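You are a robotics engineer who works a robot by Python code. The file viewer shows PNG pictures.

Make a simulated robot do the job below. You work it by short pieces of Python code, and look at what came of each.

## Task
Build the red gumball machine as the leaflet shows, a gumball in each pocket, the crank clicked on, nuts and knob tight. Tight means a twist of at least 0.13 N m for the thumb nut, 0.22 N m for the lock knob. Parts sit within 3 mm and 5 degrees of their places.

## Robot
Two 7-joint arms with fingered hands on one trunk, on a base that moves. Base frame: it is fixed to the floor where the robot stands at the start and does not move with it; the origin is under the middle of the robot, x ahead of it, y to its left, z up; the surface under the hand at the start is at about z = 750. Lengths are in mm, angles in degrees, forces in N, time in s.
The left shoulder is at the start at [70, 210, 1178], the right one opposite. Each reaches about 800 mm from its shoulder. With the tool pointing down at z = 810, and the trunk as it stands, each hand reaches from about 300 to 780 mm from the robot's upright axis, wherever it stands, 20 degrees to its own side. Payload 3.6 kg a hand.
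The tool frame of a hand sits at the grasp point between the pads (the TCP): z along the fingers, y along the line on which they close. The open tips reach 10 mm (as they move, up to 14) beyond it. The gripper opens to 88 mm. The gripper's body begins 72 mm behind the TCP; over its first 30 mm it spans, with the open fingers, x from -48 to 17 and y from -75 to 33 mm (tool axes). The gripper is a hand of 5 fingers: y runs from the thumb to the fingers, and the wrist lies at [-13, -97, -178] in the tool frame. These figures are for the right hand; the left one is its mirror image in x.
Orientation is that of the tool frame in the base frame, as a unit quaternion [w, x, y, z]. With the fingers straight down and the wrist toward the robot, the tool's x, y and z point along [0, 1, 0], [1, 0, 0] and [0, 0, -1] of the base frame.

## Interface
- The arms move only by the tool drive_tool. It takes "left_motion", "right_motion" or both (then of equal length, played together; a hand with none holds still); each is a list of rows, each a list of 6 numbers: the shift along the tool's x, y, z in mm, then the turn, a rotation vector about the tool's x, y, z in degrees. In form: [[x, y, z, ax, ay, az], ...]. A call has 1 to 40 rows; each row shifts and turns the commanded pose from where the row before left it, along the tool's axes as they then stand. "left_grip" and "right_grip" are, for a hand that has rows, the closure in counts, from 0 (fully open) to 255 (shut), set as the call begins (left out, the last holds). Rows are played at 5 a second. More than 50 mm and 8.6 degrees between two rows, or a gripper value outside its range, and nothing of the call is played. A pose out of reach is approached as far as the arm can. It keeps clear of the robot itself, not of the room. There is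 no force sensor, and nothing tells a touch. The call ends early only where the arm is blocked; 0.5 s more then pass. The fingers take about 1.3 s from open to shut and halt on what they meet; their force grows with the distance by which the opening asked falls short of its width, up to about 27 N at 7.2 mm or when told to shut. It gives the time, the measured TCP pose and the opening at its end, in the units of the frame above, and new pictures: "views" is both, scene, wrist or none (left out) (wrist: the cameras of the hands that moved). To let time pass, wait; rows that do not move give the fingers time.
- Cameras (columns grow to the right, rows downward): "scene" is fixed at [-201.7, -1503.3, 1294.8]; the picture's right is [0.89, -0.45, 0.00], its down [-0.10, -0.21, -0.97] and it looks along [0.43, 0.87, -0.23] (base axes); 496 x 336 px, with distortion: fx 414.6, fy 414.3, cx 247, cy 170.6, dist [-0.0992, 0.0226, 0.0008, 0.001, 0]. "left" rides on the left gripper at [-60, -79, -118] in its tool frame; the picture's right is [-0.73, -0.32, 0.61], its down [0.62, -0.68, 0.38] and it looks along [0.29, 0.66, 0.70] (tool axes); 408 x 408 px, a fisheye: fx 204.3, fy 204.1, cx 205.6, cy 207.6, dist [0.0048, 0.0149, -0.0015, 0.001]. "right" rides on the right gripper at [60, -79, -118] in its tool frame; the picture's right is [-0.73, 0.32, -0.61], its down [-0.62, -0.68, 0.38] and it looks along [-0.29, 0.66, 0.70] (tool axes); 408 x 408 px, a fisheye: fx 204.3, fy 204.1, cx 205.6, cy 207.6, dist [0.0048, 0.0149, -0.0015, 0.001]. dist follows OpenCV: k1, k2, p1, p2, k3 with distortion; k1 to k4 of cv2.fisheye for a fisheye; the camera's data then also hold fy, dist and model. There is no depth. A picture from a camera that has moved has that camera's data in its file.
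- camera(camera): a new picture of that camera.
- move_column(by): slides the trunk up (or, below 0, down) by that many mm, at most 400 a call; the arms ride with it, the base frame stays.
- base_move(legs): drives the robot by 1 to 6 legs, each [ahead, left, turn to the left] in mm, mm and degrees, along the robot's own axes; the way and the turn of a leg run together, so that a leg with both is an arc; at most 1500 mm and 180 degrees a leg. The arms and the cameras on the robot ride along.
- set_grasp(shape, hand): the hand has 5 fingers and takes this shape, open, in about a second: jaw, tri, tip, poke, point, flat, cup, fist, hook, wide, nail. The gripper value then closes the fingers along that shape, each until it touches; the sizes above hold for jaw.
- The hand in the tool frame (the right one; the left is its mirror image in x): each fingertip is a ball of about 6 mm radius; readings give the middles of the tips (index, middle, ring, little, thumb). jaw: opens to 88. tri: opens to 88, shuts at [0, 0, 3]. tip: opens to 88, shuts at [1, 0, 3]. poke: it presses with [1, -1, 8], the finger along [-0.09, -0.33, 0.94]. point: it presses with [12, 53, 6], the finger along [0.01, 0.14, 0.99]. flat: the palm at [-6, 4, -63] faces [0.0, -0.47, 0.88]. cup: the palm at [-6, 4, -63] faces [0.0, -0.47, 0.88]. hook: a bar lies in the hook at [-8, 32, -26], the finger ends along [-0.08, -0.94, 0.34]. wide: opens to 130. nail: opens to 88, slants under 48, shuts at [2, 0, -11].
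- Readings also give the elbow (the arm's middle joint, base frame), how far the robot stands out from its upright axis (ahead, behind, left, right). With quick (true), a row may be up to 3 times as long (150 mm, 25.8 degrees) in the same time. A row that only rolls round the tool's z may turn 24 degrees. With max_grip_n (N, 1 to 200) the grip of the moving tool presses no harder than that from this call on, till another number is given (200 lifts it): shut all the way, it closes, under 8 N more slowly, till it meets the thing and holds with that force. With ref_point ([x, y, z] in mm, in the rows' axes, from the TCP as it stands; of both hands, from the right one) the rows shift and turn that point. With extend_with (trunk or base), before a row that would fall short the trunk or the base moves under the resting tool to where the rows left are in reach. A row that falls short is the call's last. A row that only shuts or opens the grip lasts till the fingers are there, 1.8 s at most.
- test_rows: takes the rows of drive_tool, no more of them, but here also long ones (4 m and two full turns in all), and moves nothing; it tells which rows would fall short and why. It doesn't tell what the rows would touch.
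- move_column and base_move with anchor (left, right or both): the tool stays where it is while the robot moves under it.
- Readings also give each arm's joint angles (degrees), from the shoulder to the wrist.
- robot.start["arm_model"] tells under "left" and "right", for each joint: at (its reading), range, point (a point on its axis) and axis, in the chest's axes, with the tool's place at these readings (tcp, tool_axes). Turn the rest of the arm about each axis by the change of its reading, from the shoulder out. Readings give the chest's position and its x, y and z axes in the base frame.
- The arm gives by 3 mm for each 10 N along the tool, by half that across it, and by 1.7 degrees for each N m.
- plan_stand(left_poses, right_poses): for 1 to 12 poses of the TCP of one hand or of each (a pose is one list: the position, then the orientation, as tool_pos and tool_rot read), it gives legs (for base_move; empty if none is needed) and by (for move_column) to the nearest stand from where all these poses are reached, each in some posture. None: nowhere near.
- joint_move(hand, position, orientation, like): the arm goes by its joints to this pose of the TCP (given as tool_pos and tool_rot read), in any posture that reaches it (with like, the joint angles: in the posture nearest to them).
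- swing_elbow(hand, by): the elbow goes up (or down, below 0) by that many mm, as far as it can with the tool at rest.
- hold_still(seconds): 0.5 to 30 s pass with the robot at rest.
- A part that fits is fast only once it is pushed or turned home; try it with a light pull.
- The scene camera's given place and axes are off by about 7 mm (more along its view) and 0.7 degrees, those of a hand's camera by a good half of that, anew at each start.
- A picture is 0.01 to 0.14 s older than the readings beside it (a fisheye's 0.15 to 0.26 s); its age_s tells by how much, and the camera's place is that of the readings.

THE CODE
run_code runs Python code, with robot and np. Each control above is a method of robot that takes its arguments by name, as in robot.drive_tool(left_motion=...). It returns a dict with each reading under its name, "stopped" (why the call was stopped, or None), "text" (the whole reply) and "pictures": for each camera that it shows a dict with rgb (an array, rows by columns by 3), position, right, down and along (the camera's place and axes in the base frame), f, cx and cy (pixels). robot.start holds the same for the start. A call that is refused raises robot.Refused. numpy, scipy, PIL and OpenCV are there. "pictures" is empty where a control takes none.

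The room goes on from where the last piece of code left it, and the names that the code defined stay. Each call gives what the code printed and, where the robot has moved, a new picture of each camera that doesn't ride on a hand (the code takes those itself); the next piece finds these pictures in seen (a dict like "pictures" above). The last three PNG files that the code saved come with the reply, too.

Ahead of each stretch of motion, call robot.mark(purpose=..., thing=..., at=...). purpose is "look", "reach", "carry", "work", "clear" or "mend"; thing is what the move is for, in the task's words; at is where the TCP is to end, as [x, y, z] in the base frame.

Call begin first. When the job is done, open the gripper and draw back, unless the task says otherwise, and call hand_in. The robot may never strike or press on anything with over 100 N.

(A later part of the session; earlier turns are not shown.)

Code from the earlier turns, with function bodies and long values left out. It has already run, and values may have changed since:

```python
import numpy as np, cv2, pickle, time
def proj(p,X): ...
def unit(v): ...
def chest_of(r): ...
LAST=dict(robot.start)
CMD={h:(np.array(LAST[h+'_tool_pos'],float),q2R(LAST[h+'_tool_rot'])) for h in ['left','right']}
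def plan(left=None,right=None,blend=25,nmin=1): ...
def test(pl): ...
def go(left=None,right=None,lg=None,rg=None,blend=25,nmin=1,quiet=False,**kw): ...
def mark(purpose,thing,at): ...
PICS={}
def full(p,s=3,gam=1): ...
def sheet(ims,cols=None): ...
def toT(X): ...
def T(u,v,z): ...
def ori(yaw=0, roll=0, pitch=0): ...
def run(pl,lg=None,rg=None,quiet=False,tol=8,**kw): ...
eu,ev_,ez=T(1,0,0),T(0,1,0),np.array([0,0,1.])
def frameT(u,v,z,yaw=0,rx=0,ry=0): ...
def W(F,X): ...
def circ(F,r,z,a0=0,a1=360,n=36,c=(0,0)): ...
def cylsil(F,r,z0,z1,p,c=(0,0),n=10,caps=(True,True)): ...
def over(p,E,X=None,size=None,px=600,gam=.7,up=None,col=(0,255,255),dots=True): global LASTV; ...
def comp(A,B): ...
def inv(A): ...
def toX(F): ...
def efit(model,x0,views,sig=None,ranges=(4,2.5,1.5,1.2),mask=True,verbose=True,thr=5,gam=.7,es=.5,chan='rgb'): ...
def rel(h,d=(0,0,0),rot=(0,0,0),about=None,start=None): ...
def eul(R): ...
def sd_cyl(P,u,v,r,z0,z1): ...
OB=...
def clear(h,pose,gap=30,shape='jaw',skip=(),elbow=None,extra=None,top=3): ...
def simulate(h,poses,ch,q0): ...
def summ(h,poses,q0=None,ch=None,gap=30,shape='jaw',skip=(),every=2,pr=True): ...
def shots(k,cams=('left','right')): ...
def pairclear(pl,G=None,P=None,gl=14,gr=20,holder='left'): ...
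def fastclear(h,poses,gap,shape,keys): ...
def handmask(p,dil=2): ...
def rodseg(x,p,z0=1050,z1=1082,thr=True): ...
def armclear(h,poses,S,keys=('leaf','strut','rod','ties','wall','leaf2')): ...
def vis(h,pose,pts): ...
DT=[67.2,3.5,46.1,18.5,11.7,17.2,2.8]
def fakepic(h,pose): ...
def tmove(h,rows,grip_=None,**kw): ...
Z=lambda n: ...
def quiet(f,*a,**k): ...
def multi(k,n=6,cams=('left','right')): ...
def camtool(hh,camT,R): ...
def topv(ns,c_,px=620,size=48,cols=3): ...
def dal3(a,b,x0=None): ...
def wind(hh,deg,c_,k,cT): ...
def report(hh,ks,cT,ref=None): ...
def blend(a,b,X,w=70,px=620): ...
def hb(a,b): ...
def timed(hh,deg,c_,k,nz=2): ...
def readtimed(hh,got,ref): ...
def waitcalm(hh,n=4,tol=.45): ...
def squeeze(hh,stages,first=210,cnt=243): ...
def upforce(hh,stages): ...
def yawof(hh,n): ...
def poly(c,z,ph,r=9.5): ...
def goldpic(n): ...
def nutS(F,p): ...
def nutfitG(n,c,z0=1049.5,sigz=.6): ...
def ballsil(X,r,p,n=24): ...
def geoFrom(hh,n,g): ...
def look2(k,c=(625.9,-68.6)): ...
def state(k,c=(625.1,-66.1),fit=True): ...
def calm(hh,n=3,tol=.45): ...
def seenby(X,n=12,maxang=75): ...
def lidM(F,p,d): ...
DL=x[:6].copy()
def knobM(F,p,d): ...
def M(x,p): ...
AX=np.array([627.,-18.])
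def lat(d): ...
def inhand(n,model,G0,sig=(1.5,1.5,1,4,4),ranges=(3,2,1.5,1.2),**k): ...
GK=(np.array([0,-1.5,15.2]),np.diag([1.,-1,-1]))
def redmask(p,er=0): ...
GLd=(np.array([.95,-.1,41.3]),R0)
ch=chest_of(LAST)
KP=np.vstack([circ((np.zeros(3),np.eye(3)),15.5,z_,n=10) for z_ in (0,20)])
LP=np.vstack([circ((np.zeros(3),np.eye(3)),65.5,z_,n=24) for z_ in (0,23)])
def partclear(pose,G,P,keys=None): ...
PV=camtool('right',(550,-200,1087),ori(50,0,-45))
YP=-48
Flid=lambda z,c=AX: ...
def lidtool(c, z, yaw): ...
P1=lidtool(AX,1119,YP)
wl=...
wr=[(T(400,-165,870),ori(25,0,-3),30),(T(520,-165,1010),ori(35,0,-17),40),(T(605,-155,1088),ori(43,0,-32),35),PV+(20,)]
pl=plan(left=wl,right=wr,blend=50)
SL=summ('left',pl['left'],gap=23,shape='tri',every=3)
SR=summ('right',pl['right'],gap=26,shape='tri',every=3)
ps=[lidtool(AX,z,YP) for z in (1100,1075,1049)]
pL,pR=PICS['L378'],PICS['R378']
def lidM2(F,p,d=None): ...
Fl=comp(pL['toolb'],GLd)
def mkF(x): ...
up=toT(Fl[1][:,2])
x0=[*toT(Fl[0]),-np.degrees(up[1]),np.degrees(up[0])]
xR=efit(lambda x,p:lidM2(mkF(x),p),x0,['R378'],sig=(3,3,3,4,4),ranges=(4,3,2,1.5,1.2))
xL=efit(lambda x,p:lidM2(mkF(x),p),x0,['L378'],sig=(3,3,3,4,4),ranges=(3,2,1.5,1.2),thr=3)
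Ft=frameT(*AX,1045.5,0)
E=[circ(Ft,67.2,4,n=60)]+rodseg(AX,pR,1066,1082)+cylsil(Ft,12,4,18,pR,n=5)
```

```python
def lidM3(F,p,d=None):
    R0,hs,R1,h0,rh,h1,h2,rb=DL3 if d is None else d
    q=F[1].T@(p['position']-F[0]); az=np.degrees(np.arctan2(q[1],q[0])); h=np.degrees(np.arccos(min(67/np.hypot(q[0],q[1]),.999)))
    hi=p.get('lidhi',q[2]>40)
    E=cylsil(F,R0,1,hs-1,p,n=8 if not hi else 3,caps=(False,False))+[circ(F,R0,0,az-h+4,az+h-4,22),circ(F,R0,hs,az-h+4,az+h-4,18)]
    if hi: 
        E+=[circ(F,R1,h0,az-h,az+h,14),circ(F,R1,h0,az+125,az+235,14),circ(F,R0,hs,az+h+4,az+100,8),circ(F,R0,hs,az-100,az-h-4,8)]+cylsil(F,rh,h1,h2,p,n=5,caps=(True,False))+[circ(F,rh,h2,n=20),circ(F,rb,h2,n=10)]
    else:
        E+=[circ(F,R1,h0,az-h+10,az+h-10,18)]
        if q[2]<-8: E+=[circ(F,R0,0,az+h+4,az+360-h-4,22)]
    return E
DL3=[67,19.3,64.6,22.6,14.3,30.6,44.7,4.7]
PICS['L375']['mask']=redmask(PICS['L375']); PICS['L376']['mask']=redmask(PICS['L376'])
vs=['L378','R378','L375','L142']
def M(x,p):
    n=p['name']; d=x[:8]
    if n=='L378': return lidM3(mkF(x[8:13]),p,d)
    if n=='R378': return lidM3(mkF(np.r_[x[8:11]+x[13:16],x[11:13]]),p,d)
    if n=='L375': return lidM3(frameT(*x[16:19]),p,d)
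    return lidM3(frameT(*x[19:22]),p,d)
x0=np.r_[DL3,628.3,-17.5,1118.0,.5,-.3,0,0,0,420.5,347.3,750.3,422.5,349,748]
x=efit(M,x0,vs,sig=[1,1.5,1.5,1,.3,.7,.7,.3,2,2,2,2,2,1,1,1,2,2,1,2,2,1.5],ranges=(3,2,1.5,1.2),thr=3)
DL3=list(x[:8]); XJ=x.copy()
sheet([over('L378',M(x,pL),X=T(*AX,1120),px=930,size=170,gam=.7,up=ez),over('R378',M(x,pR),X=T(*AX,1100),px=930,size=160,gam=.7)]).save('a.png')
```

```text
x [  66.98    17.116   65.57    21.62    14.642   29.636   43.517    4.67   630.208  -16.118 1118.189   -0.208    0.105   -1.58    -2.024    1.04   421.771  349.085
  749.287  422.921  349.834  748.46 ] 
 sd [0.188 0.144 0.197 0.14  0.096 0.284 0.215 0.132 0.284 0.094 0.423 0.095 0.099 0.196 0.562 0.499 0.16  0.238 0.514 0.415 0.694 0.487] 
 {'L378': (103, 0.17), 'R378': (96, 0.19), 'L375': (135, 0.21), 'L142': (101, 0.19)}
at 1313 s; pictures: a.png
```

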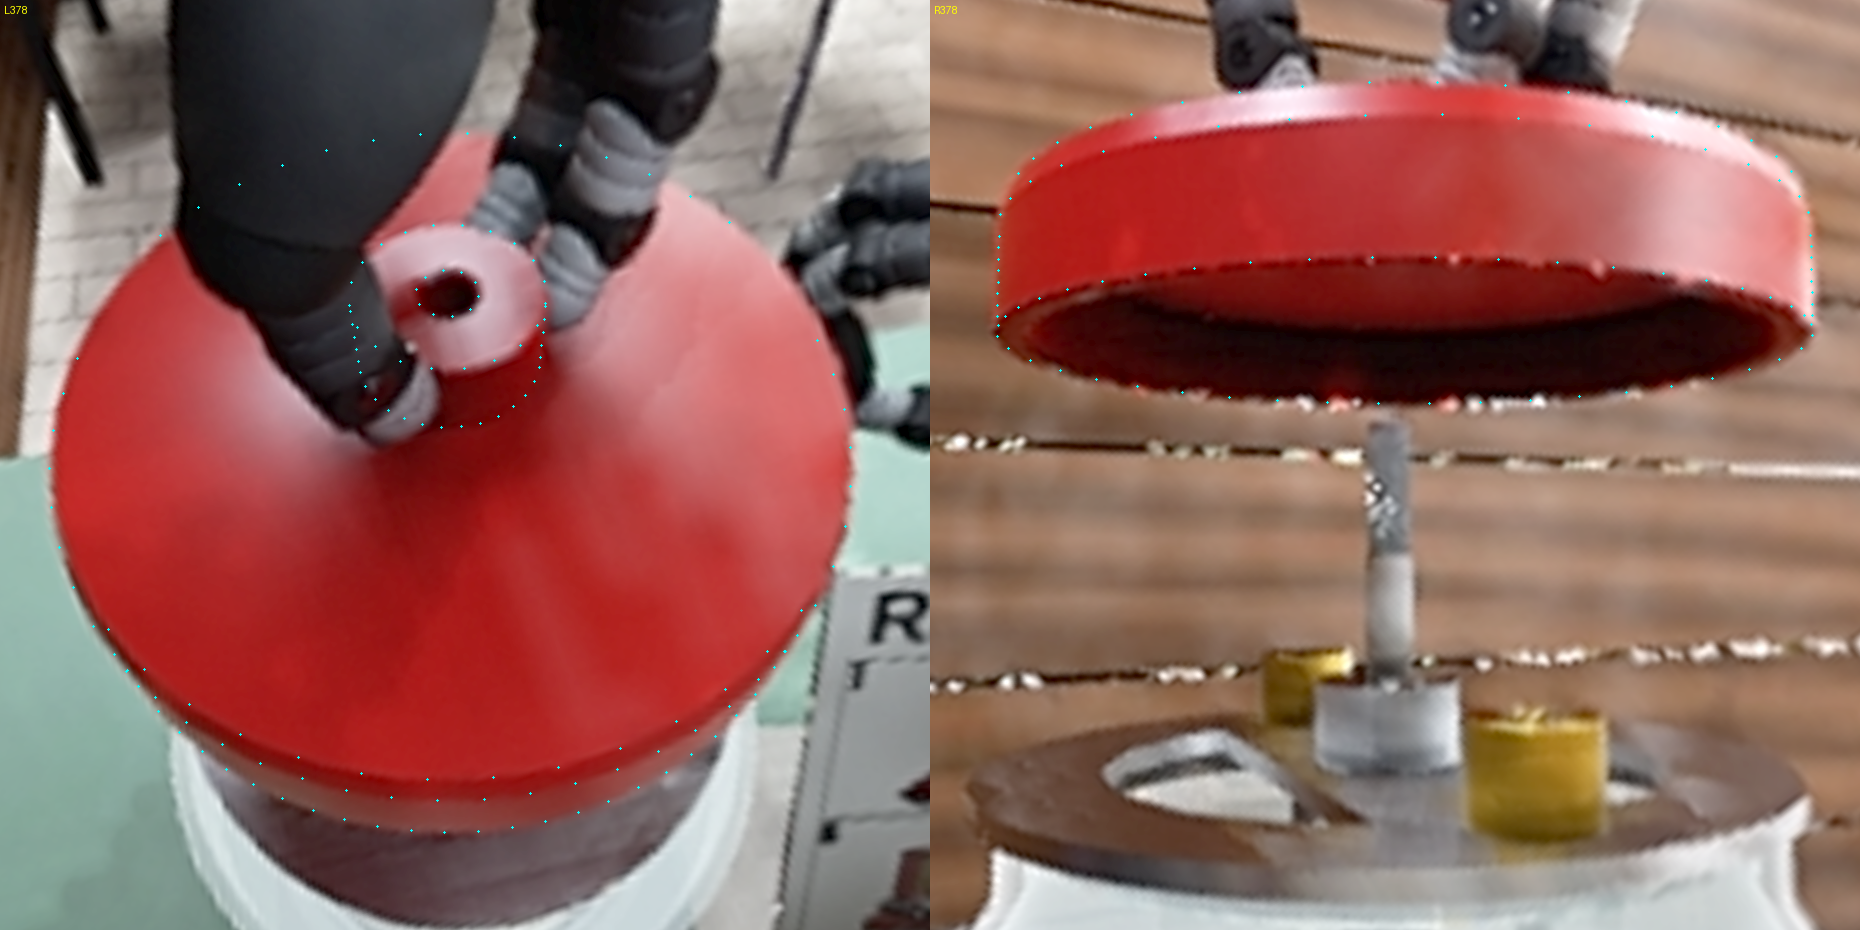

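```python
def lidoff(k,xl0,show=True,rod=True,zr=1049.5):
    pL,pR=PICS['L%d'%k],PICS['R%d'%k]
    pL['mask']=redmask(pL); pR['mask']=handmask(pR)
    xr=efit(lambda x,p:lidM3(mkF(x),p),xl0,[pR],sig=(2,2,2,2,2),ranges=(3,2,1.5,1.2),thr=3,verbose=False)
    Fl=comp(pL['toolb'],GLd); up=toT(Fl[1][:,2]); x0=[*toT(Fl[0]),-np.degrees(up[1]),np.degrees(up[0])]
    xl=efit(lambda x,p:lidM3(mkF(x),p),x0,[pL],sig=(1.5,1.5,1,.7,.7),ranges=(2,1.5,1.2),thr=3,verbose=False)
    print('lid R',xr.round(2),'L',xl.round(2))
    # retainer arc in the left view
    def arcL(x,p):
        q=toT(p['position'])-[x[0],x[1],0]; az=np.degrees(np.arctan2(q[1],q[0])); w=ARCW
        return [circ(frameT(x[0],x[1],x[2]),67.2,0,az-w,az+w,40)]
    tl=efit(arcL,[*AXL,zr],[pL],sig=(2,2,.7),ranges=(3,2,1.5,1.2),verbose=False)
    def retR(x,p):
        F=frameT(x[0],x[1],x[2]); q=toT(p['position'])-[x[0],x[1],0]; az=np.degrees(np.arctan2(q[1],q[0]))
        return [circ(F,67.2,0,az-70,az+70,30),circ(F,67.2,-3.5,az-68,az+68,30)]+cylsil(F,67.2,-3.3,-.2,p,n=4,caps=(False,False))+([circ(F,67.2,0,az+75,az+125,10),circ(F,67.2,0,az-125,az-75,10)]+cylsil(F,11.9,1,12,p,n=6,caps=(False,False)) if xr[2]>1075 else [])
    tr=efit(retR,[*AXR,zr],[pR],sig=(2,2,1.5),ranges=(3,2,1.5,1.2),verbose=False)
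    print('ret R',tr.round(2),'L',tl.round(2))
    rr=tr
    if rod:
        z1=min(1103,xr[2]-1); rr=efit(lambda x,p:rodseg(x,p,1066,1082,thr=False)+cylsil(frameT(x[0],x[1],0),3.8,1086,z1,p,n=10,caps=(False,False)),tr[:2],[pR],sig=(1,1),ranges=(1.5,1.2),verbose=False); print('rod R',rr.round(2))
    X=T(*AX,1090); A=[toT(unit(np.cross(X-p['position'],ez)))[:2] for p in (pL,pR)]
    bl=toT(W(mkF(xl),np.array([0,0,26.]))); br=toT(W(mkF(xr),np.array([0,0,26.])))
    offs=[A[0]@(bl[:2]-tl[:2]),A[1]@(br[:2]-rr[:2])]; d=np.linalg.solve(A,offs)
    print('offs',np.round(offs,2),'-> lid minus rod',d.round(2),'| R alone',(br[:2]-tr[:2]).round(2),'L alone',(bl[:2]-tl[:2]).round(2),'height',(xr[2]-tr[2]).round(1))
    if show: sheet([over(pL,lidM3(mkF(xl),pL)+arcL(tl,pL),X=T(*AX,xl[2]-10),px=930,size=190,gam=.7,up=ez),over(pR,lidM3(mkF(xr),pR)+retR(tr,pR)+(rodseg(rr,pR,1066,1082) if rod else []),X=T(*AX,(xr[2]+1070)/2),px=930,size=160,gam=.7)]).save('a.png')
    return d,xr,xl,tr,tl
GLd=comp(inv(pL['toolb']),mkF(XJ[8:13])); print(GLd[0],np.degrees(GLd[1][:2,2]))
ARCW=50; AXL=AX.copy(); AXR=AX+[-1,0]
d,xr,xl,tr,tl=lidoff(378,np.r_[XJ[8:11]+XJ[13:16],XJ[11:13]])
```

```text
[ 2.921  0.885 41.658] [1.19 0.38]
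lid R [ 628.52  -18.41 1119.19   -0.12    0.11] L [ 630.27  -16.21 1118.11   -0.51    0.02]
ret R [ 625.94  -16.99 1049.61] L [ 627.51  -16.66 1049.11]
rod R [626.17 -17.24]
offs [-1.13  2.65] -> lid minus rod [3.14 0.62] | R alone [ 2.63 -1.37] L alone [2.77 0.68] height 69.6
at 1313 s; pictures: a.png
```

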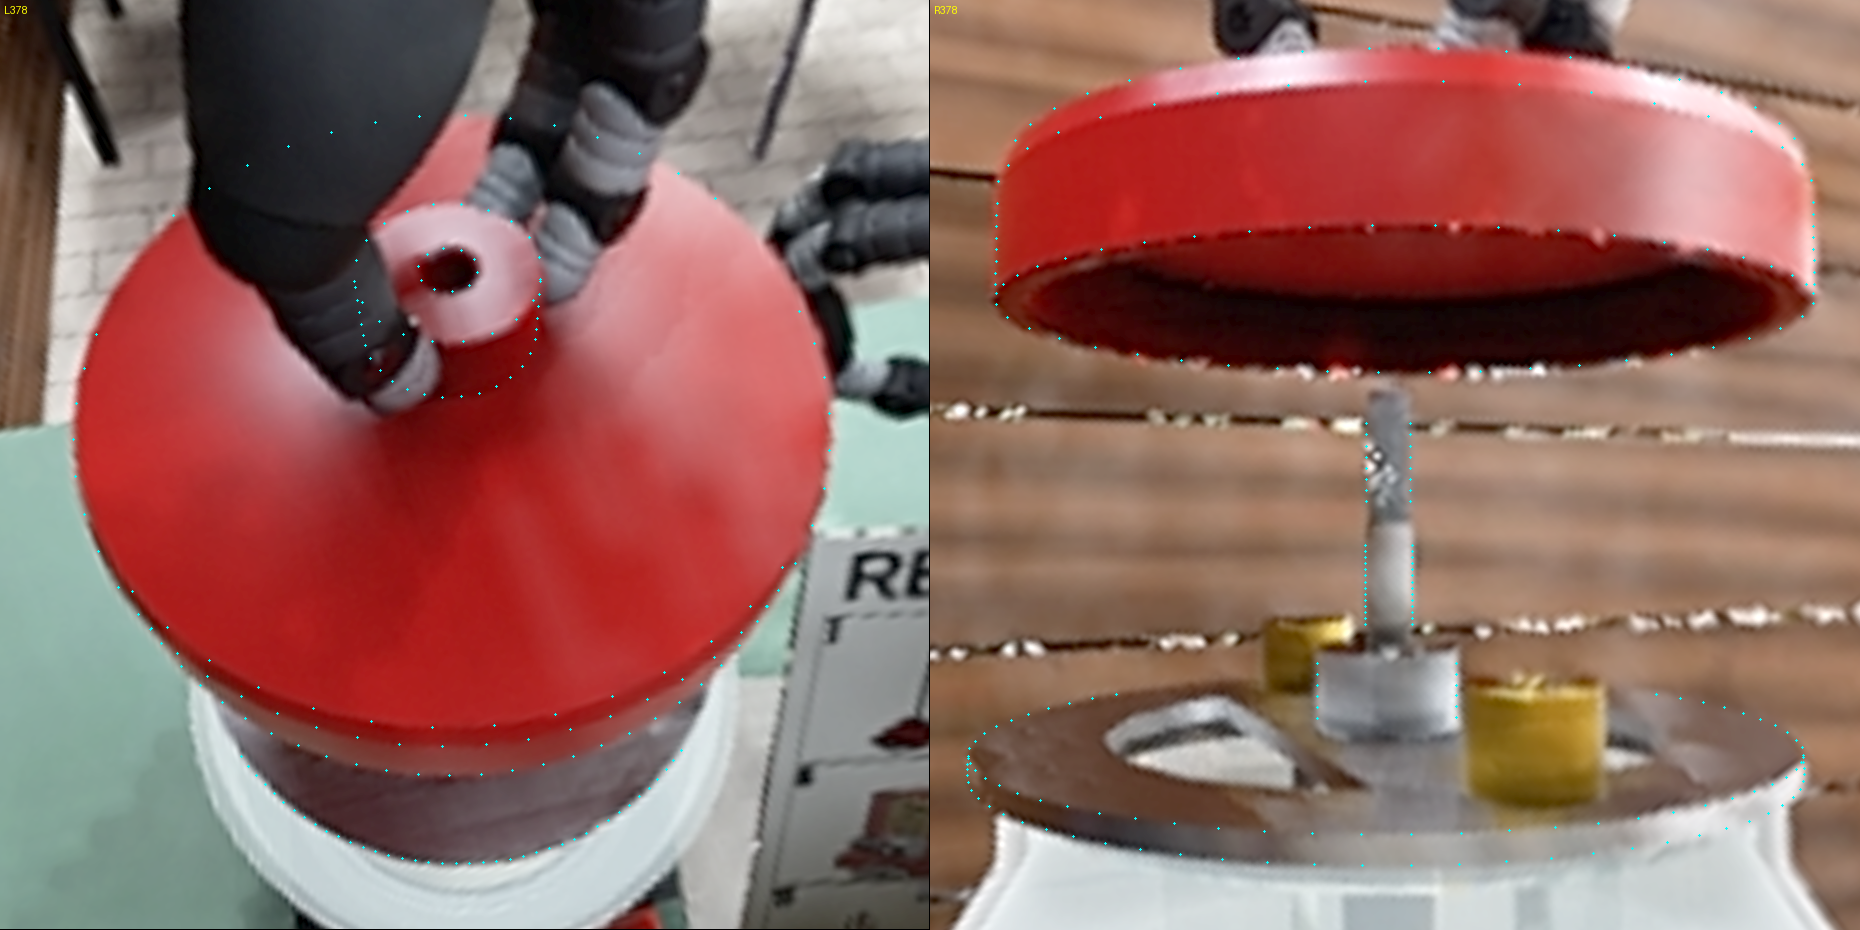

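```python
mark('carry','lid',T(*AX,1091))
go(left=[rel('left',(-3,-.3,-12))+(7,),rel('left',(-3,-.3,-26))+(6,)],blend=3,quiet=True)
shots(379); ARCW=42; AXL=tl[:2]; AXR=tr[:2]
d,xr,xl,tr,tl=lidoff(379,xr+[-3,-.3,-26,0,0])
```

```text
lid R [ 624.86  -19.21 1092.8    -0.17    0.09] L [ 626.63  -16.56 1091.74   -0.45    0.17]
ret R [ 625.94  -17.   1049.64] L [ 627.39  -16.45 1049.16]
rod R [626.18 -17.26]
offs [ 0.01 -0.44] -> lid minus rod [-0.45  0.06] | R alone [-1.04 -2.14] L alone [-0.68  0.1 ] height 43.2
at 1315 s; pictures: scene, a.png
```

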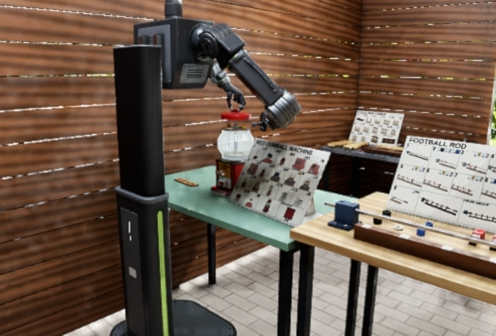

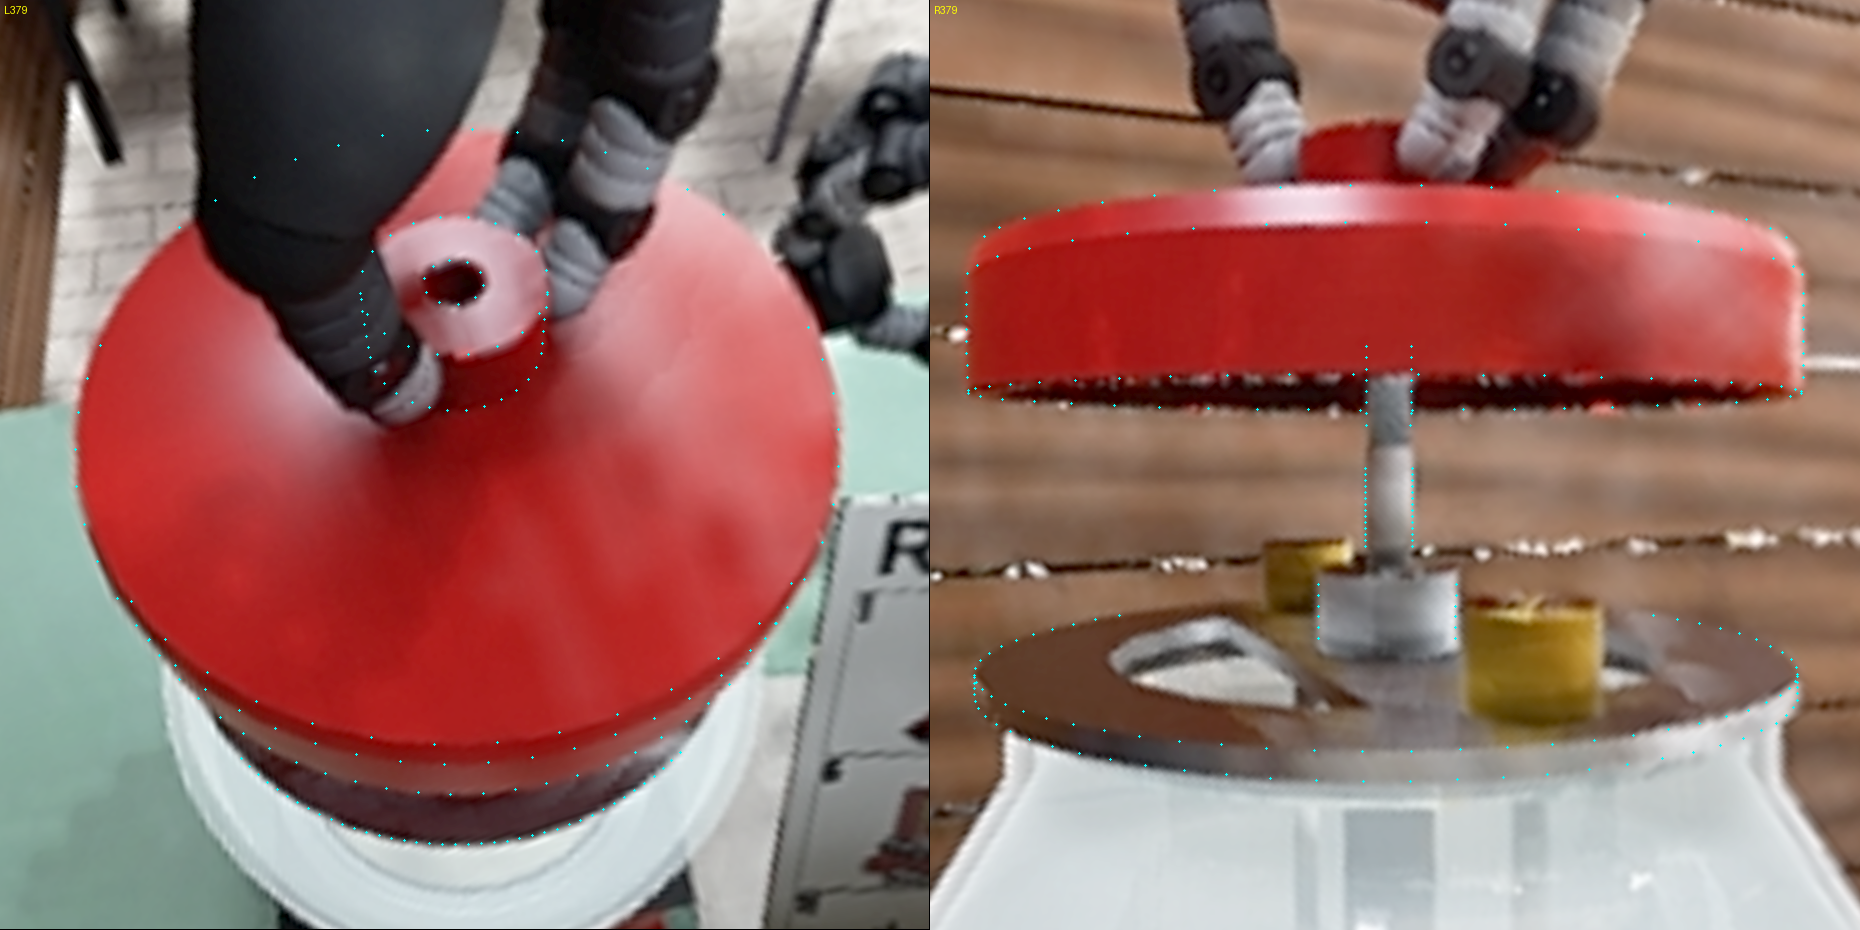

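```python
go(left=[rel('left',(.6,0,-8))+(5,),rel('left',(.7,0,-17))+(3.5,)],blend=2,quiet=True)
shots(380); ARCW=35
d,xr,xl,tr,tl=lidoff(380,xr+[.5,0,-17,0,0],rod=False); print(comp(inv(PICS['L380']['toolb']),mkF(xl))[0],GLd[0],np.array(LAST['left_fingertips'])[[0,1,4]].tolist())
```

```text
lid R [ 625.84  -19.64 1075.35   -0.85   -0.69] L [ 627.5   -16.83 1073.66   -1.3    -0.45]
ret R [ 625.92  -17.05 1049.61] L [ 627.26  -16.26 1049.21]
offs [-0.02  0.5 ] -> lid minus rod [ 0.52 -0.06] | R alone [-0.4  -2.21] L alone [0.04 0.02] height 25.7
[ 2.815  1.496 41.991] [ 2.921  0.885 41.658] [[-7.9, 15.4, 2.8], [8.3, 17.9, 2.4], [0.1, -17.4, 2.3]]
at 1317 s; pictures: scene, a.png
```

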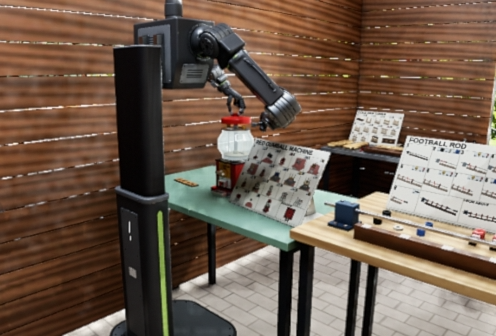

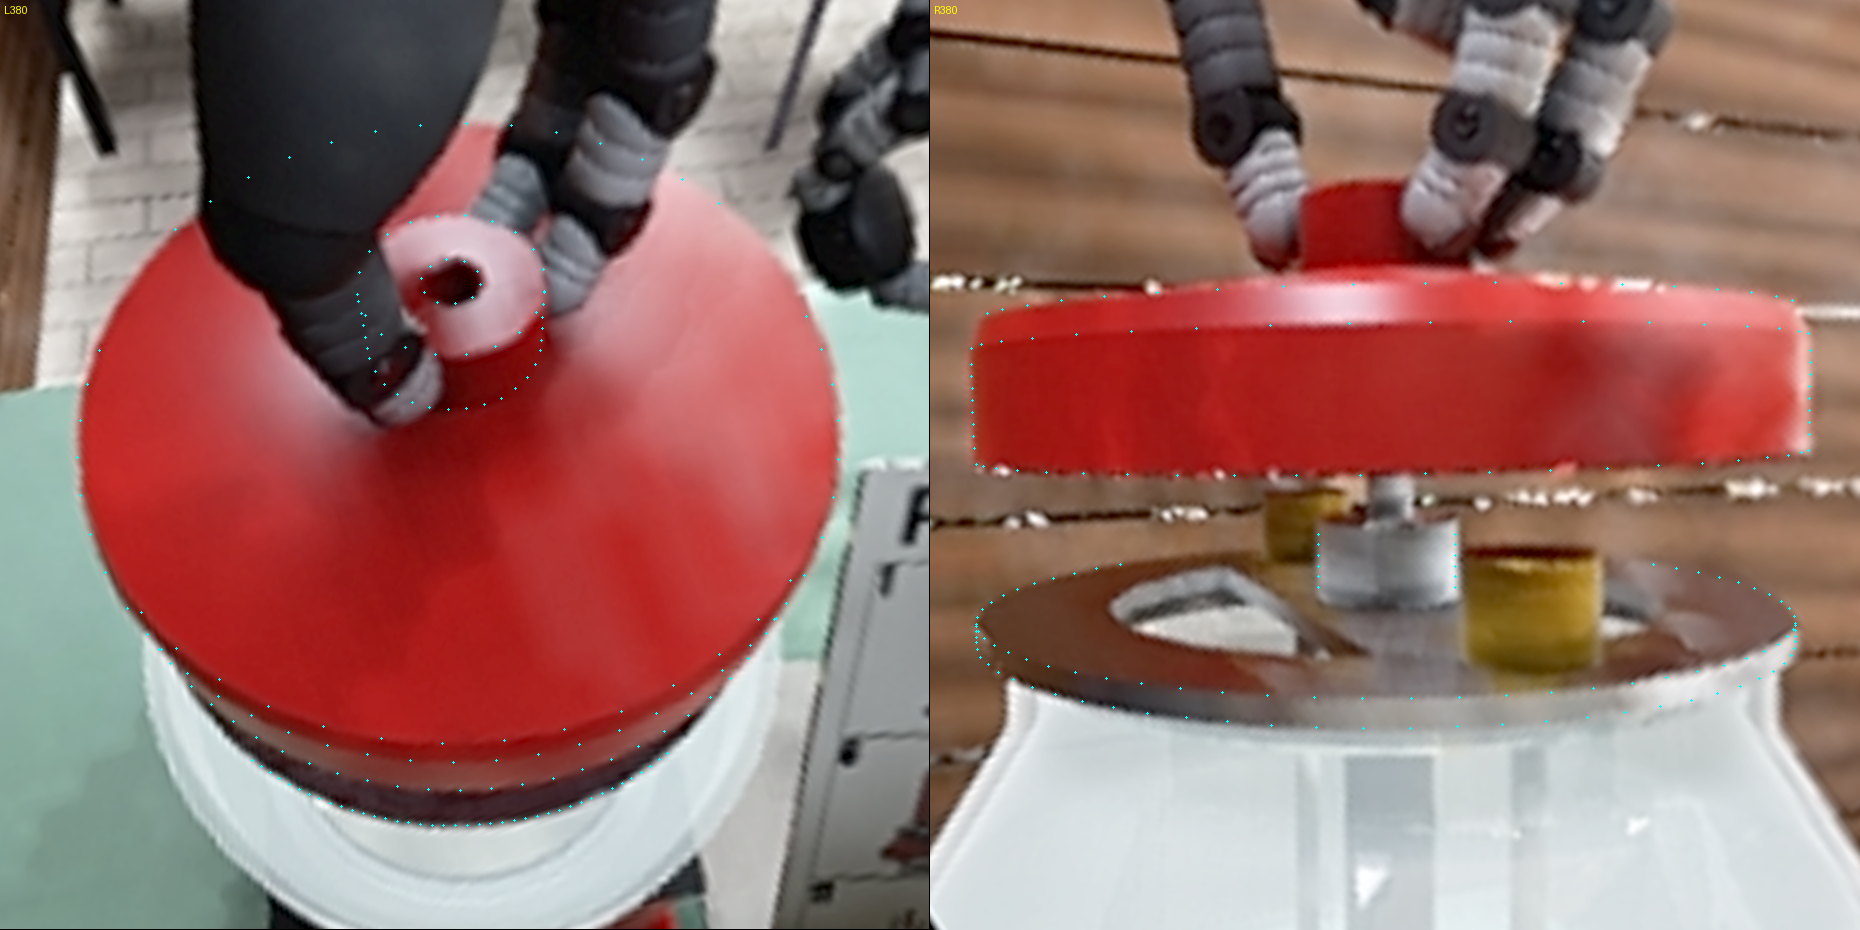

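```python
go(left=[rel('left',(-.1,.3,-18))+(6,),rel('left',(-.1,.3,-25.5))+(3,)],blend=1,quiet=True)
shots(381); ARCW=25
d,xr,xl,tr,tl=lidoff(381,xr+[0,0,-25.5,0,0],rod=False); print(comp(inv(PICS['L381']['toolb']),mkF(xl))[0],GLd[0],np.array(LAST['left_fingertips'])[[0,1,4]].tolist())
sheet([over('L381',[],X=T(*AX,1075),px=930,size=190,gam=.7,up=ez),over('R381',[],X=T(*AX,1075),px=930,size=160,gam=.7)]).save('a.png')
```

```text
lid R [ 625.77  -18.65 1050.44    0.16   -0.2 ] L [ 627.6   -16.47 1049.49   -0.36    0.21]
ret R [ 625.88  -17.02 1049.48] L [ 627.52  -16.35 1049.37]
offs [-0.07  0.49] -> lid minus rod [ 0.53 -0.02] | R alone [-0.2 -1.7] L alone [0.17 0.04] height 1.0
[ 3.142  0.798 41.874] [ 2.921  0.885 41.658] [[-7.9, 15.4, 2.8], [8.3, 17.9, 2.4], [0.1, -17.4, 2.3]]
at 1319 s; pictures: scene, a.png
```

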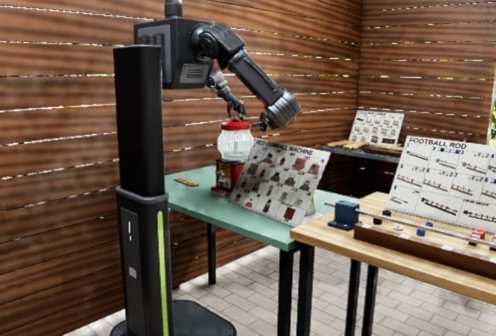

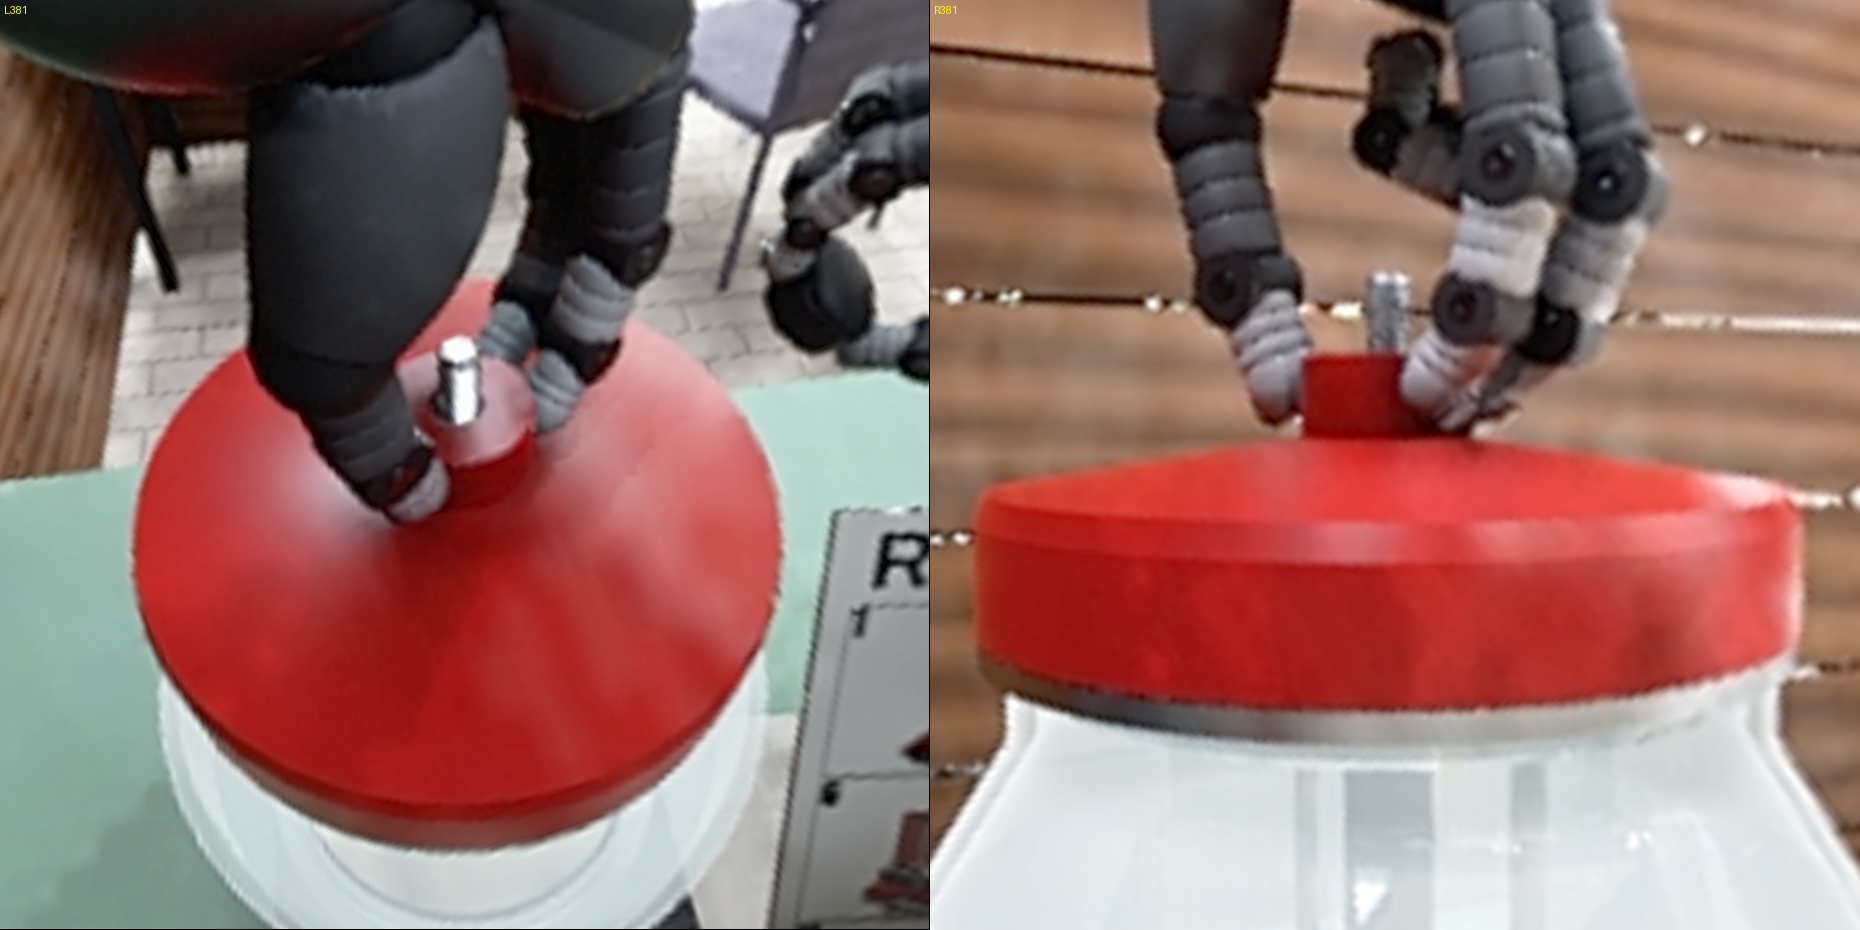

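```python
AX=np.array([626.6,-17.0])
OB['lid']=lambda P:np.minimum(sd_cyl(P,*AX,67,1049,1072),np.minimum(sd_cyl(P,*AX,40,1049,1078),sd_cyl(P,*AX,14.7,1049,1093.3)))
ch=chest_of(LAST); qR=LAST['right_joint angles']; qL=LAST['left_joint angles']
print(toT(CMD['right'][0]),eul(CMD['right'][1]))
for Y0 in (70,100):
    w=[(T(690,-110,1110),ori(55,0,-32)),(T(660,-50,1150),ori((55+Y0)/2,0,-10)),(T(*AX,1140),ori(Y0,0,0))]
    p_=plan(right=w,blend=30); S=simulate('right',p_['right'],ch,qR); print(Y0); print(S[::3].round())
    for ys in (np.arange(Y0,171,15),np.arange(Y0,-91,-15)):
        S2=simulate('right',[(T(*AX,1113),ori(y,0,0)) for y in ys],ch,S[-1,:7]); print(np.c_[ys,S2].round())
```

```text
[ 685.503 -131.857 1059.423] [ 50.   0. -45.]
70
[[  34.   44.  -66.  105.    6.   -5.   43.    0.  396. -503. 1205.]
 [  79.   40. -102.  111.   37.  -22.   44.    0.  502. -481. 1340.]
 [ 100.   20. -116.  106.   71.  -29.   31.    0.  549. -390. 1434.]]
[[  70.   97.   16. -118.  104.   72.  -28.   30.    0.  555. -369. 1422.]
 [  85.   97.   16. -118.   98.  100.  -27.  -10.    0.  556. -367. 1418.]
 [ 100.   89.   17. -109.   91.  113.  -40.  -39.    0.  556. -369. 1384.]
 [ 115.   85.   14. -103.   83.  119.  -52.  -60.    0.  557. -355. 1365.]
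 [ 130.   83.   10. -100.   75.  123.  -64.  -76.    0.  558. -332. 1356.]
 [ 145.   85.    4. -103.   67.  129.  -74.  -92.    0.  560. -301. 1362.]
 [ 160.   93.   -5. -119.   58.  146.  -78. -113.    0.  558. -256. 1397.]]
[[  70.   97.   16. -118.  104.   72.  -28.   30.    0.  555. -369. 1422.]
 [  55.   94.   17. -114.  108.   54.  -40.   56.    0.  555. -372. 1405.]
 [  40.   91.   16. -111.  110.   46.  -54.   74.    0.  557. -364. 1391.]
 [  25.   89.   13. -109.  110.   43.  -67.   88.    0.  559. -347. 1381.]
 [  10.   92.    7. -112.  108.   46.  -75.  105.    0.  562. -317. 1398.]
 [  -5.  100.   -1. -118.  105.   57.  -76.  122.    0.  558. -275. 1434.]
 [ -20.  105.   -9. -123.  100.   70.  -76.  135.    0.  546. -234. 1461.]
 [ -35.  109.  -16. -127.   93.   83.  -77.  143.    0.  533. -201. 1473.]
 [ -50.  110.  -21. -130.   85.   96.  -78.  149.    0.  521. -175. 1476.]
 [ -65.  110.  -22. -131.   81.  105.  -80.  156.    9.  520. -173. 1472.]
 [ -80.  110.  -22. -133.   77.  114.  -80.  163.   20.  521. -173. 1472.]]
100
[[  34.   44.  -66.  105.    6.   -5.   43.    0.  396. -503. 1205.]
 [  81.   41. -108.  108.   36.  -12.   42.    0.  501. -486. 1351.]
 [ 118.   10. -146.  102.   61.   12.   47.    0.  534. -343. 1520.]
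 [ 119.   -1. -145.   94.   20.   23.   82.    0.  534. -288. 1524.]]
[[ 100.  114.   -2. -145.   91.   16.   23.   82.    0.  542. -278. 1502.]
 [ 115.  112.   -4. -145.   83.   10.   37.   77.    0.  546. -269. 1488.]
 [ 130.  109.   -6. -144.   75.    4.   50.   70.    0.  548. -256. 1473.]
 [ 145.  106.   -9. -142.   67.   -2.   62.   63.    0.  549. -240. 1455.]
 [ 160.  102.  -13. -140.   58.   -9.   73.   55.    0.  547. -222. 1437.]]
[[ 100.  114.   -2. -145.   91.   16.   23.   82.    0.  542. -278. 1502.]
 [  85.  116.   -1. -145.   98.   22.   10.   89.    0.  539. -284. 1511.]
 [  70.  117.   -1. -143.  104.   28.   -4.   95.    0.  537. -287. 1516.]
 [  55.  117.   -1. -141.  108.   34.  -18.  101.    0.  537. -285. 1516.]
 [  40.  116.   -2. -138.  110.   41.  -31.  109.    0.  537. -277. 1514.]
 [  25.  116.   -4. -135.  110.   48.  -42.  116.    0.  537. -264. 1510.]
 [  10.  114.   -7. -132.  108.   57.  -53.  123.    0.  537. -248. 1503.]
 [  -5.  112.  -10. -129.  105.   65.  -63.  130.    0.  537. -234. 1492.]
 [ -20.  111.  -13. -128.   99.   74.  -70.  137.    0.  535. -216. 1483.]
 [ -35.  110.  -17. -128.   93.   85.  -75.  144.    0.  529. -195. 1479.]
 [ -50.  110.  -21. -130.   85.   96.  -78.  149.    0.  521. -176. 1475.]
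 [ -65.  110.  -22. -131.   81.  105.  -80.  156.    9.  520. -173. 1472.]
 [ -80.  110.  -22. -133.   77.  114.  -80.  163.   20.  521. -173. 1472.]]
at 1319 s; pictures: none, as the robot has not moved
```

```python
pts=np.vstack([circ(frameT(*AX,0),25,z_,n=10) for z_ in (1085,1140)]+[circ(frameT(*AX,0),67,1070,n=10)])
sweep=[(T(*AX,1108),ori(y,0,0)) for y in range(-45,150,15)]
res=[]
for cu,cv,cz in [(u_,v_,z_) for u_ in (480,500,520) for v_ in (70,100,130) for z_ in (1105,1118)]:
 for yaw in (-55,-40,-25,-10):
  for roll in (0,15):
   for pitch in (-20,-35,-50):
    P=camtool('left',(cu,cv,cz),ori(yaw,roll,pitch))
    if vis('left',P,pts)<1: continue
    cl=clear('left',P,gap=42,shape='tri',top=1)[0]
    if cl[0]<25: continue
    pc=min(pairclear({'left':[P]*len(sweep),'right':sweep},gl=42,gr=45))[0]
    if pc<25: continue
    S=simulate('left',[(T(640,50,1120),ori((yaw-48)/2,roll/2,pitch/2)),P],ch,qL)
    if S[-1,7]>1: continue
    q=proj(fakepic('left',P),T(*AX,1105)[None])[0]
    res.append((round(np.hypot(cu-AX[0],cv-AX[1])),cu,cv,cz,yaw,roll,pitch,toT(P[0]).round(),cl,pc,S[-1].round(0),q.round()))
res.sort(key=lambda r:r[0]); print(len(res))
for r in res[:25]: print(*r)
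```

```text
57
138 520 70 1105 -25 15 -35 [ 670.   79. 1071.] (26, 'lid') 27 [  44.   64.  -88.  121.  -36.  -42.   87.    0.  367.  375. 1283.] [248.  87.]
170 480 70 1105 -10 0 -35 [ 621.  106. 1054.] (39, 'lid') 66 [  36.   68.  -89.  127.  -43.  -56.  107.    0.  339.  385. 1282.] [278.  82.]
170 480 70 1118 -10 0 -35 [ 621.  106. 1067.] (41, 'lid') 64 [  38.   69.  -89.  129.  -41.  -56.  106.    0.  338.  388. 1289.] [290.  95.]
172 500 100 1105 -25 0 -35 [ 645.   98. 1054.] (32, 'lid') 59 [  29.   69.  -74.  119.  -47.  -30.  108.    0.  326.  389. 1282.] [270.  89.]
172 500 100 1105 -25 15 -35 [ 650.  109. 1071.] (41, 'lid') 54 [  42.   70.  -88.  124.  -42.  -40.   93.    0.  342.  391. 1301.] [256.  78.]
172 500 100 1105 -25 15 -50 [ 654.   96. 1106.] (54, 'lid') 40 [  31.   70.  -77.  122.  -70.  -40.  111.    0.  326.  391. 1288.] [294. 120.]
172 500 100 1118 -25 0 -35 [ 645.   98. 1067.] (33, 'lid') 57 [  31.   70.  -75.  122.  -44.  -30.  106.    0.  327.  392. 1291.] [281. 102.]
172 500 100 1118 -25 15 -35 [ 650.  109. 1084.] (46, 'lid') 51 [  44.   71.  -88.  126.  -40.  -40.   91.    0.  341.  394. 1308.] [270.  87.]
182 520 130 1105 -40 0 -20 [ 646.  102. 1021.] (25, 'globe') 67 [  45.   68.  -85.  111.    7.  -10.   57.    0.  356.  386. 1300.] [220.  57.]
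182 520 130 1105 -40 0 -35 [ 660.   91. 1054.] (25, 'lid') 54 [  13.   63.  -47.  110.  -18.   -1.   70.    0.  308.  377. 1249.] [259.  99.]
182 520 130 1105 -40 0 -50 [ 667.   85. 1090.] (42, 'lid') 46 [  -6.   49.  -20.  109.  -31.   13.   72.    0.  259.  336. 1186.] [297. 141.]
182 520 130 1105 -40 15 -35 [ 667.   99. 1071.] (35, 'lid') 51 [  23.   68.  -60.  115.  -46.  -11.   88.    0.  321.  387. 1276.] [248.  89.]
182 520 130 1105 -40 15 -50 [ 668.   87. 1106.] (51, 'lid') 36 [ -10.   39.   -9.  113.  -71.   19.   92.    0.  238.  304. 1156.] [286. 132.]
182 520 130 1118 -40 0 -20 [ 646.  102. 1034.] (28, 'lid') 63 [  49.   69.  -87.  113.   10.  -11.   56.    0.  356.  390. 1310.] [231.  69.]
182 520 130 1118 -40 0 -35 [ 660.   91. 1067.] (27, 'lid') 52 [  15.   65.  -49.  113.  -17.   -2.   71.    0.  311.  382. 1260.] [270. 110.]
182 520 130 1118 -40 0 -50 [ 667.   85. 1103.] (43, 'lid') 43 [  -5.   51.  -20.  111.  -31.   11.   74.    0.  261.  344. 1194.] [307. 153.]
182 520 130 1118 -40 15 -20 [ 659.  117. 1053.] (41, 'lid') 59 [  54.   71.  -92.  118.   -6.  -22.   61.    0.  357.  392. 1322.] [223.  57.]
182 520 130 1118 -40 15 -35 [ 667.   99. 1084.] (40, 'lid') 48 [  27.   70.  -63.  117.  -42.  -13.   87.    0.  324.  392. 1288.] [262.  98.]
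182 520 130 1118 -40 15 -50 [ 668.   87. 1119.] (55, 'lid') 31 [ -10.   42.  -10.  115.  -73.   17.   97.    0.  242.  316. 1167.] [299. 141.]
188 480 100 1105 -25 0 -20 [ 609.  106. 1021.] (27, 'globe') 70 [  42.   71.  -90.  123.  -21.  -33.   89.    0.  340.  393. 1304.] [219.  58.]
188 480 100 1105 -25 0 -35 [ 625.   98. 1054.] (27, 'lid') 56 [  28.   71.  -76.  122.  -50.  -33.  110.    0.  319.  393. 1289.] [258. 100.]
188 480 100 1105 -25 0 -50 [ 633.   95. 1090.] (43, 'lid') 48 [  16.   69.  -65.  121.  -77.  -38.  129.    0.  301.  390. 1273.] [296. 142.]
188 480 100 1105 -25 15 -35 [ 630.  109. 1071.] (36, 'lid') 54 [  41.   72.  -89.  127.  -45.  -42.   94.    0.  333.  396. 1305.] [247.  91.]
188 480 100 1105 -25 15 -50 [ 634.   96. 1106.] (52, 'lid') 38 [  30.   72.  -80.  125.  -71.  -43.  111.    0.  318.  395. 1294.] [285. 133.]
188 480 100 1118 -25 0 -20 [ 609.  106. 1034.] (30, 'lid') 66 [  45.   72.  -91.  125.  -18.  -33.   87.    0.  339.  396. 1312.] [230.  70.]
at 1319 s; pictures: none, as the robot has not moved
```

```python
PVL=camtool('left',(500,100,1108),ori(-25,15,-35))
Y0=88
PK1=(T(*AX,1119+15.2)-ori(Y0,0,0)@np.array([0,-1.2,0]),ori(Y0,0,0))
pl0,Rl0=CMD['left']
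wl=[(pl0+T(0,0,3),Rl0,1.5),(pl0+T(3,3,27),Rl0,10),(T(643,45,1128),ori(-40,6,-12),22),(T(650,95,1098),ori(-29,13,-29),22),PVL+(14,)]
wr=[(T(688,-128,1085),ori(53,0,-40),9),(T(688,-112,1120),ori(62,0,-30),15),(T(660,-58,1150),ori(80,0,-10),20),(PK1[0]+T(3,-4,10),PK1[1],14),PK1+(7,)]
pl=plan(left=wl,right=wr,blend=15); print(len(pl['left']))
SL=summ('left',pl['left'],gap=43,shape='tri',every=3); SR=summ('right',pl['right'],gap=26,shape='tri',every=2)
print(fastclear('left',pl['left'],43,'tri',['rod','lid']).round().T)
print('knob',[partclear(p,GK,np.vstack([KP,[[0,0,0]]]))[0] for p in pl['right']])
print(pairclear(pl,GK,KP,gl=43,gr=26,holder='right')); test(pl)
for ys in (np.arange(Y0,160,15),np.arange(Y0,-50,-15)):
    S2=simulate('right',[(T(*AX,1113),ori(y,0,0)) for y in ys],ch,SR[-1,:7]); print(np.c_[ys,S2].round())
```

```text
18
left
[[  78.873   49.315 -103.176  122.538   46.128  -44.878   41.156    0.029  469.293  326.912 1348.44 ]
 [  80.141   49.72  -102.894  123.171   47.807  -45.389   40.576    0.098  468.888  328.442 1353.63 ]
 [  81.635   53.609 -101.908  125.609   47.252  -45.159   40.754    0.001  455.143  342.777 1361.976]
 [  76.194   64.098  -99.554  129.347   31.026  -40.078   47.613    0.008  407.282  376.105 1354.989]
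 [  61.875   69.927  -94.267  130.166    0.442  -36.791   64.536    0.012  369.051  390.861 1333.492]
 [  47.287   71.326  -88.819  126.844  -30.368  -37.774   84.475    0.003  345.963  393.999 1313.036]
 [  42.294   70.46   -87.702  124.135  -41.825  -39.773   92.153    0.001  341.47   392.082 1302.544]]
[((5, 0), 'lid'), ((14, 6), 'rod'), ((25, 0), 'ret'), ((25, 0), 'ties'), ((38, 0), 'globe')]
right
[[  27.428   42.803  -60.28   102.58     4.203   -0.845   40.741    0.004  378.399 -497.44  1188.306]
 [  37.753   45.973  -69.356  105.256    8.317   -4.544   43.763    0.01   404.665 -509.198 1218.852]
 [  56.646   47.621  -86.58   106.732   16.641   -6.218   46.271    0.033  445.646 -514.627 1272.52 ]
 [  76.985   44.931 -105.262  106.692   26.266   -4.752   48.163    0.034  483.27  -504.441 1335.662]
 [  95.716   35.784 -123.217  105.95    34.575   -1.477   51.27     0.056  517.459 -467.382 1406.839]
 [ 110.142   22.318 -137.249  103.617   40.288    5.919   57.535    0.046  534.909 -406.096 1476.792]
 [ 117.415   10.673 -143.512  100.851   33.471   12.115   72.038    0.01   535.272 -347.774 1516.139]
 [ 119.786    3.053 -144.294   99.221   23.525   13.935   85.208    0.006  532.407 -307.382 1528.805]
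 [ 119.783   -1.156 -144.364   97.909   19.541   14.426   90.504    0.07   531.64  -284.868 1528.378]
 [ 119.291   -1.327 -144.288   97.806   19.513   14.016   90.395    0.017  532.683 -283.916 1525.976]]
[((23, 17), 'rod'), ((33, 17), 'lid'), ((50, 0), 'leaf'), ((50, 0), 'ret'), ((54, 0), 'globe')]
[[16. 16. 16. 16. 16. 17. 14. 19. 31. 44. 53. 62. 70. 79. 87. 90. 94. 96.]
 [ 5.  5.  5.  7. 12. 17. 21. 25. 33. 42. 40. 39. 40. 40. 41. 41. 41. 42.]]
knob [43, 43, 42, 40, 40, 42, 44, 44, 44, 48, 51, 46, 37, 29, 24, 21, 16, 12]
[(70, 79), (68, 76), (66, 73), (63, 70), (58, 66), (54, 63), (56, 65), (56, 67), (57, 71), (60, 74), (61, 76), (62, 78), (63, 79), (64, 82), (63, 83), (60, 80), (63, 83), (65, 85)]
18 rows: every row is in reach
left fingertips at the last pose, as now bent (base frame): [[591.0, 310.0, 1078.0], [595.0, 324.0, 1084.0], [544.0, 333.0, 1121.0], [541.0, 342.0, 1127.0], [565.0, 324.0, 1063.0]]
right fingertips at the last pose, as now bent (base frame): [[584.0, 209.0, 1132.0], [598.0, 213.0, 1132.0], [618.0, 196.0, 1190.0], [628.0, 198.0, 1194.0], [603.0, 176.0, 1133.0]]
[[  88.  116.   -1. -144.   97.   18.   12.   89.    0.  540. -285. 1508.]
 [ 103.  113.   -2. -144.   90.   10.   26.   85.    0.  545. -282. 1496.]
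 [ 118.  110.   -3. -143.   82.    5.   39.   78.    0.  548. -273. 1481.]
 [ 133.  107.   -6. -141.   74.   -1.   52.   71.    0.  550. -259. 1465.]
 [ 148.  104.   -9. -140.   65.   -6.   64.   63.    0.  550. -242. 1448.]]
[[  88.  116.   -1. -144.   97.   18.   12.   89.    0.  540. -285. 1508.]
 [  73.  117.   -1. -143.  103.   24.   -1.   96.    0.  538. -286. 1515.]
 [  58.  118.   -1. -142.  107.   31.  -15.  102.    0.  536. -283. 1518.]
 [  43.  118.   -3. -139.  110.   38.  -27.  110.    0.  535. -274. 1518.]
 [  28.  117.   -5. -137.  110.   46.  -39.  117.    0.  534. -260. 1516.]
 [  13.  116.   -8. -134.  109.   55.  -49.  124.    0.  533. -244. 1510.]
 [  -2.  114.  -10. -131.  106.   64.  -59.  130.    0.  534. -231. 1500.]
 [ -17.  112.  -13. -129.  101.   73.  -68.  136.    0.  534. -217. 1488.]
 [ -32.  110.  -17. -128.   94.   83.  -74.  142.    0.  530. -199. 1481.]
 [ -47.  110.  -20. -129.   87.   94.  -78.  148.    0.  523. -180. 1476.]]
at 1319 s; pictures: scene
```

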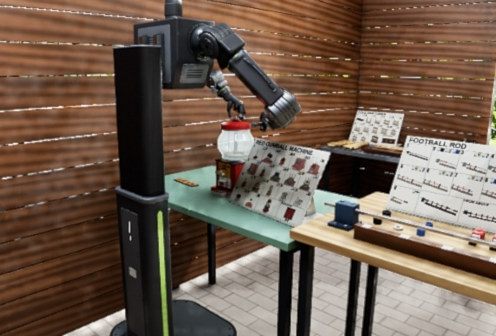

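```python
mark('clear','lid',PVL[0])
quiet(tmove,'left',[[0,0,.6,0,0,0]]+Z(1),130)
pl=plan(left=wl,right=wr,blend=15)
mark('carry','lock knob',PK1[0]); run(pl)
shots(382)
pL,pR=PICS['L382'],PICS['R382']
sheet([full(pL,2),full(pR,2)],2).save('b.png')
sheet([over('L382',[],X=T(*AX,1115),px=930,size=75,gam=.5,up=ez),over('R382',[],X=T(*AX,1112),px=930,size=75,gam=.5,up=ez)]).save('a.png')
```

```text
left T [ 651.145  109.632 1074.1  ] errT [1.044 1.014 0.169] rerr [ 0.131  0.43  -0.506] gap 43.2 
   q [41.7, 70.0, -86.9, 124.2, -40.7, -39.4, 90.6] elbowT [ 341.32   394.068 1304.9  ]
right T [ 626.917  -16.304 1134.   ] errT [ 0.275 -0.503 -0.2  ] rerr [ 0.268  0.182 -0.008] gap 24.2 
   q [119.6, -1.0, -145.1, 98.8, 24.4, 13.8, 85.2] elbowT [ 527.451 -283.105 1527.4  ]
t 1326.1 chestT [ 187.22   -92.925 1400.6  ] stopped None
at 1327 s; pictures: scene, b.png, a.png
```

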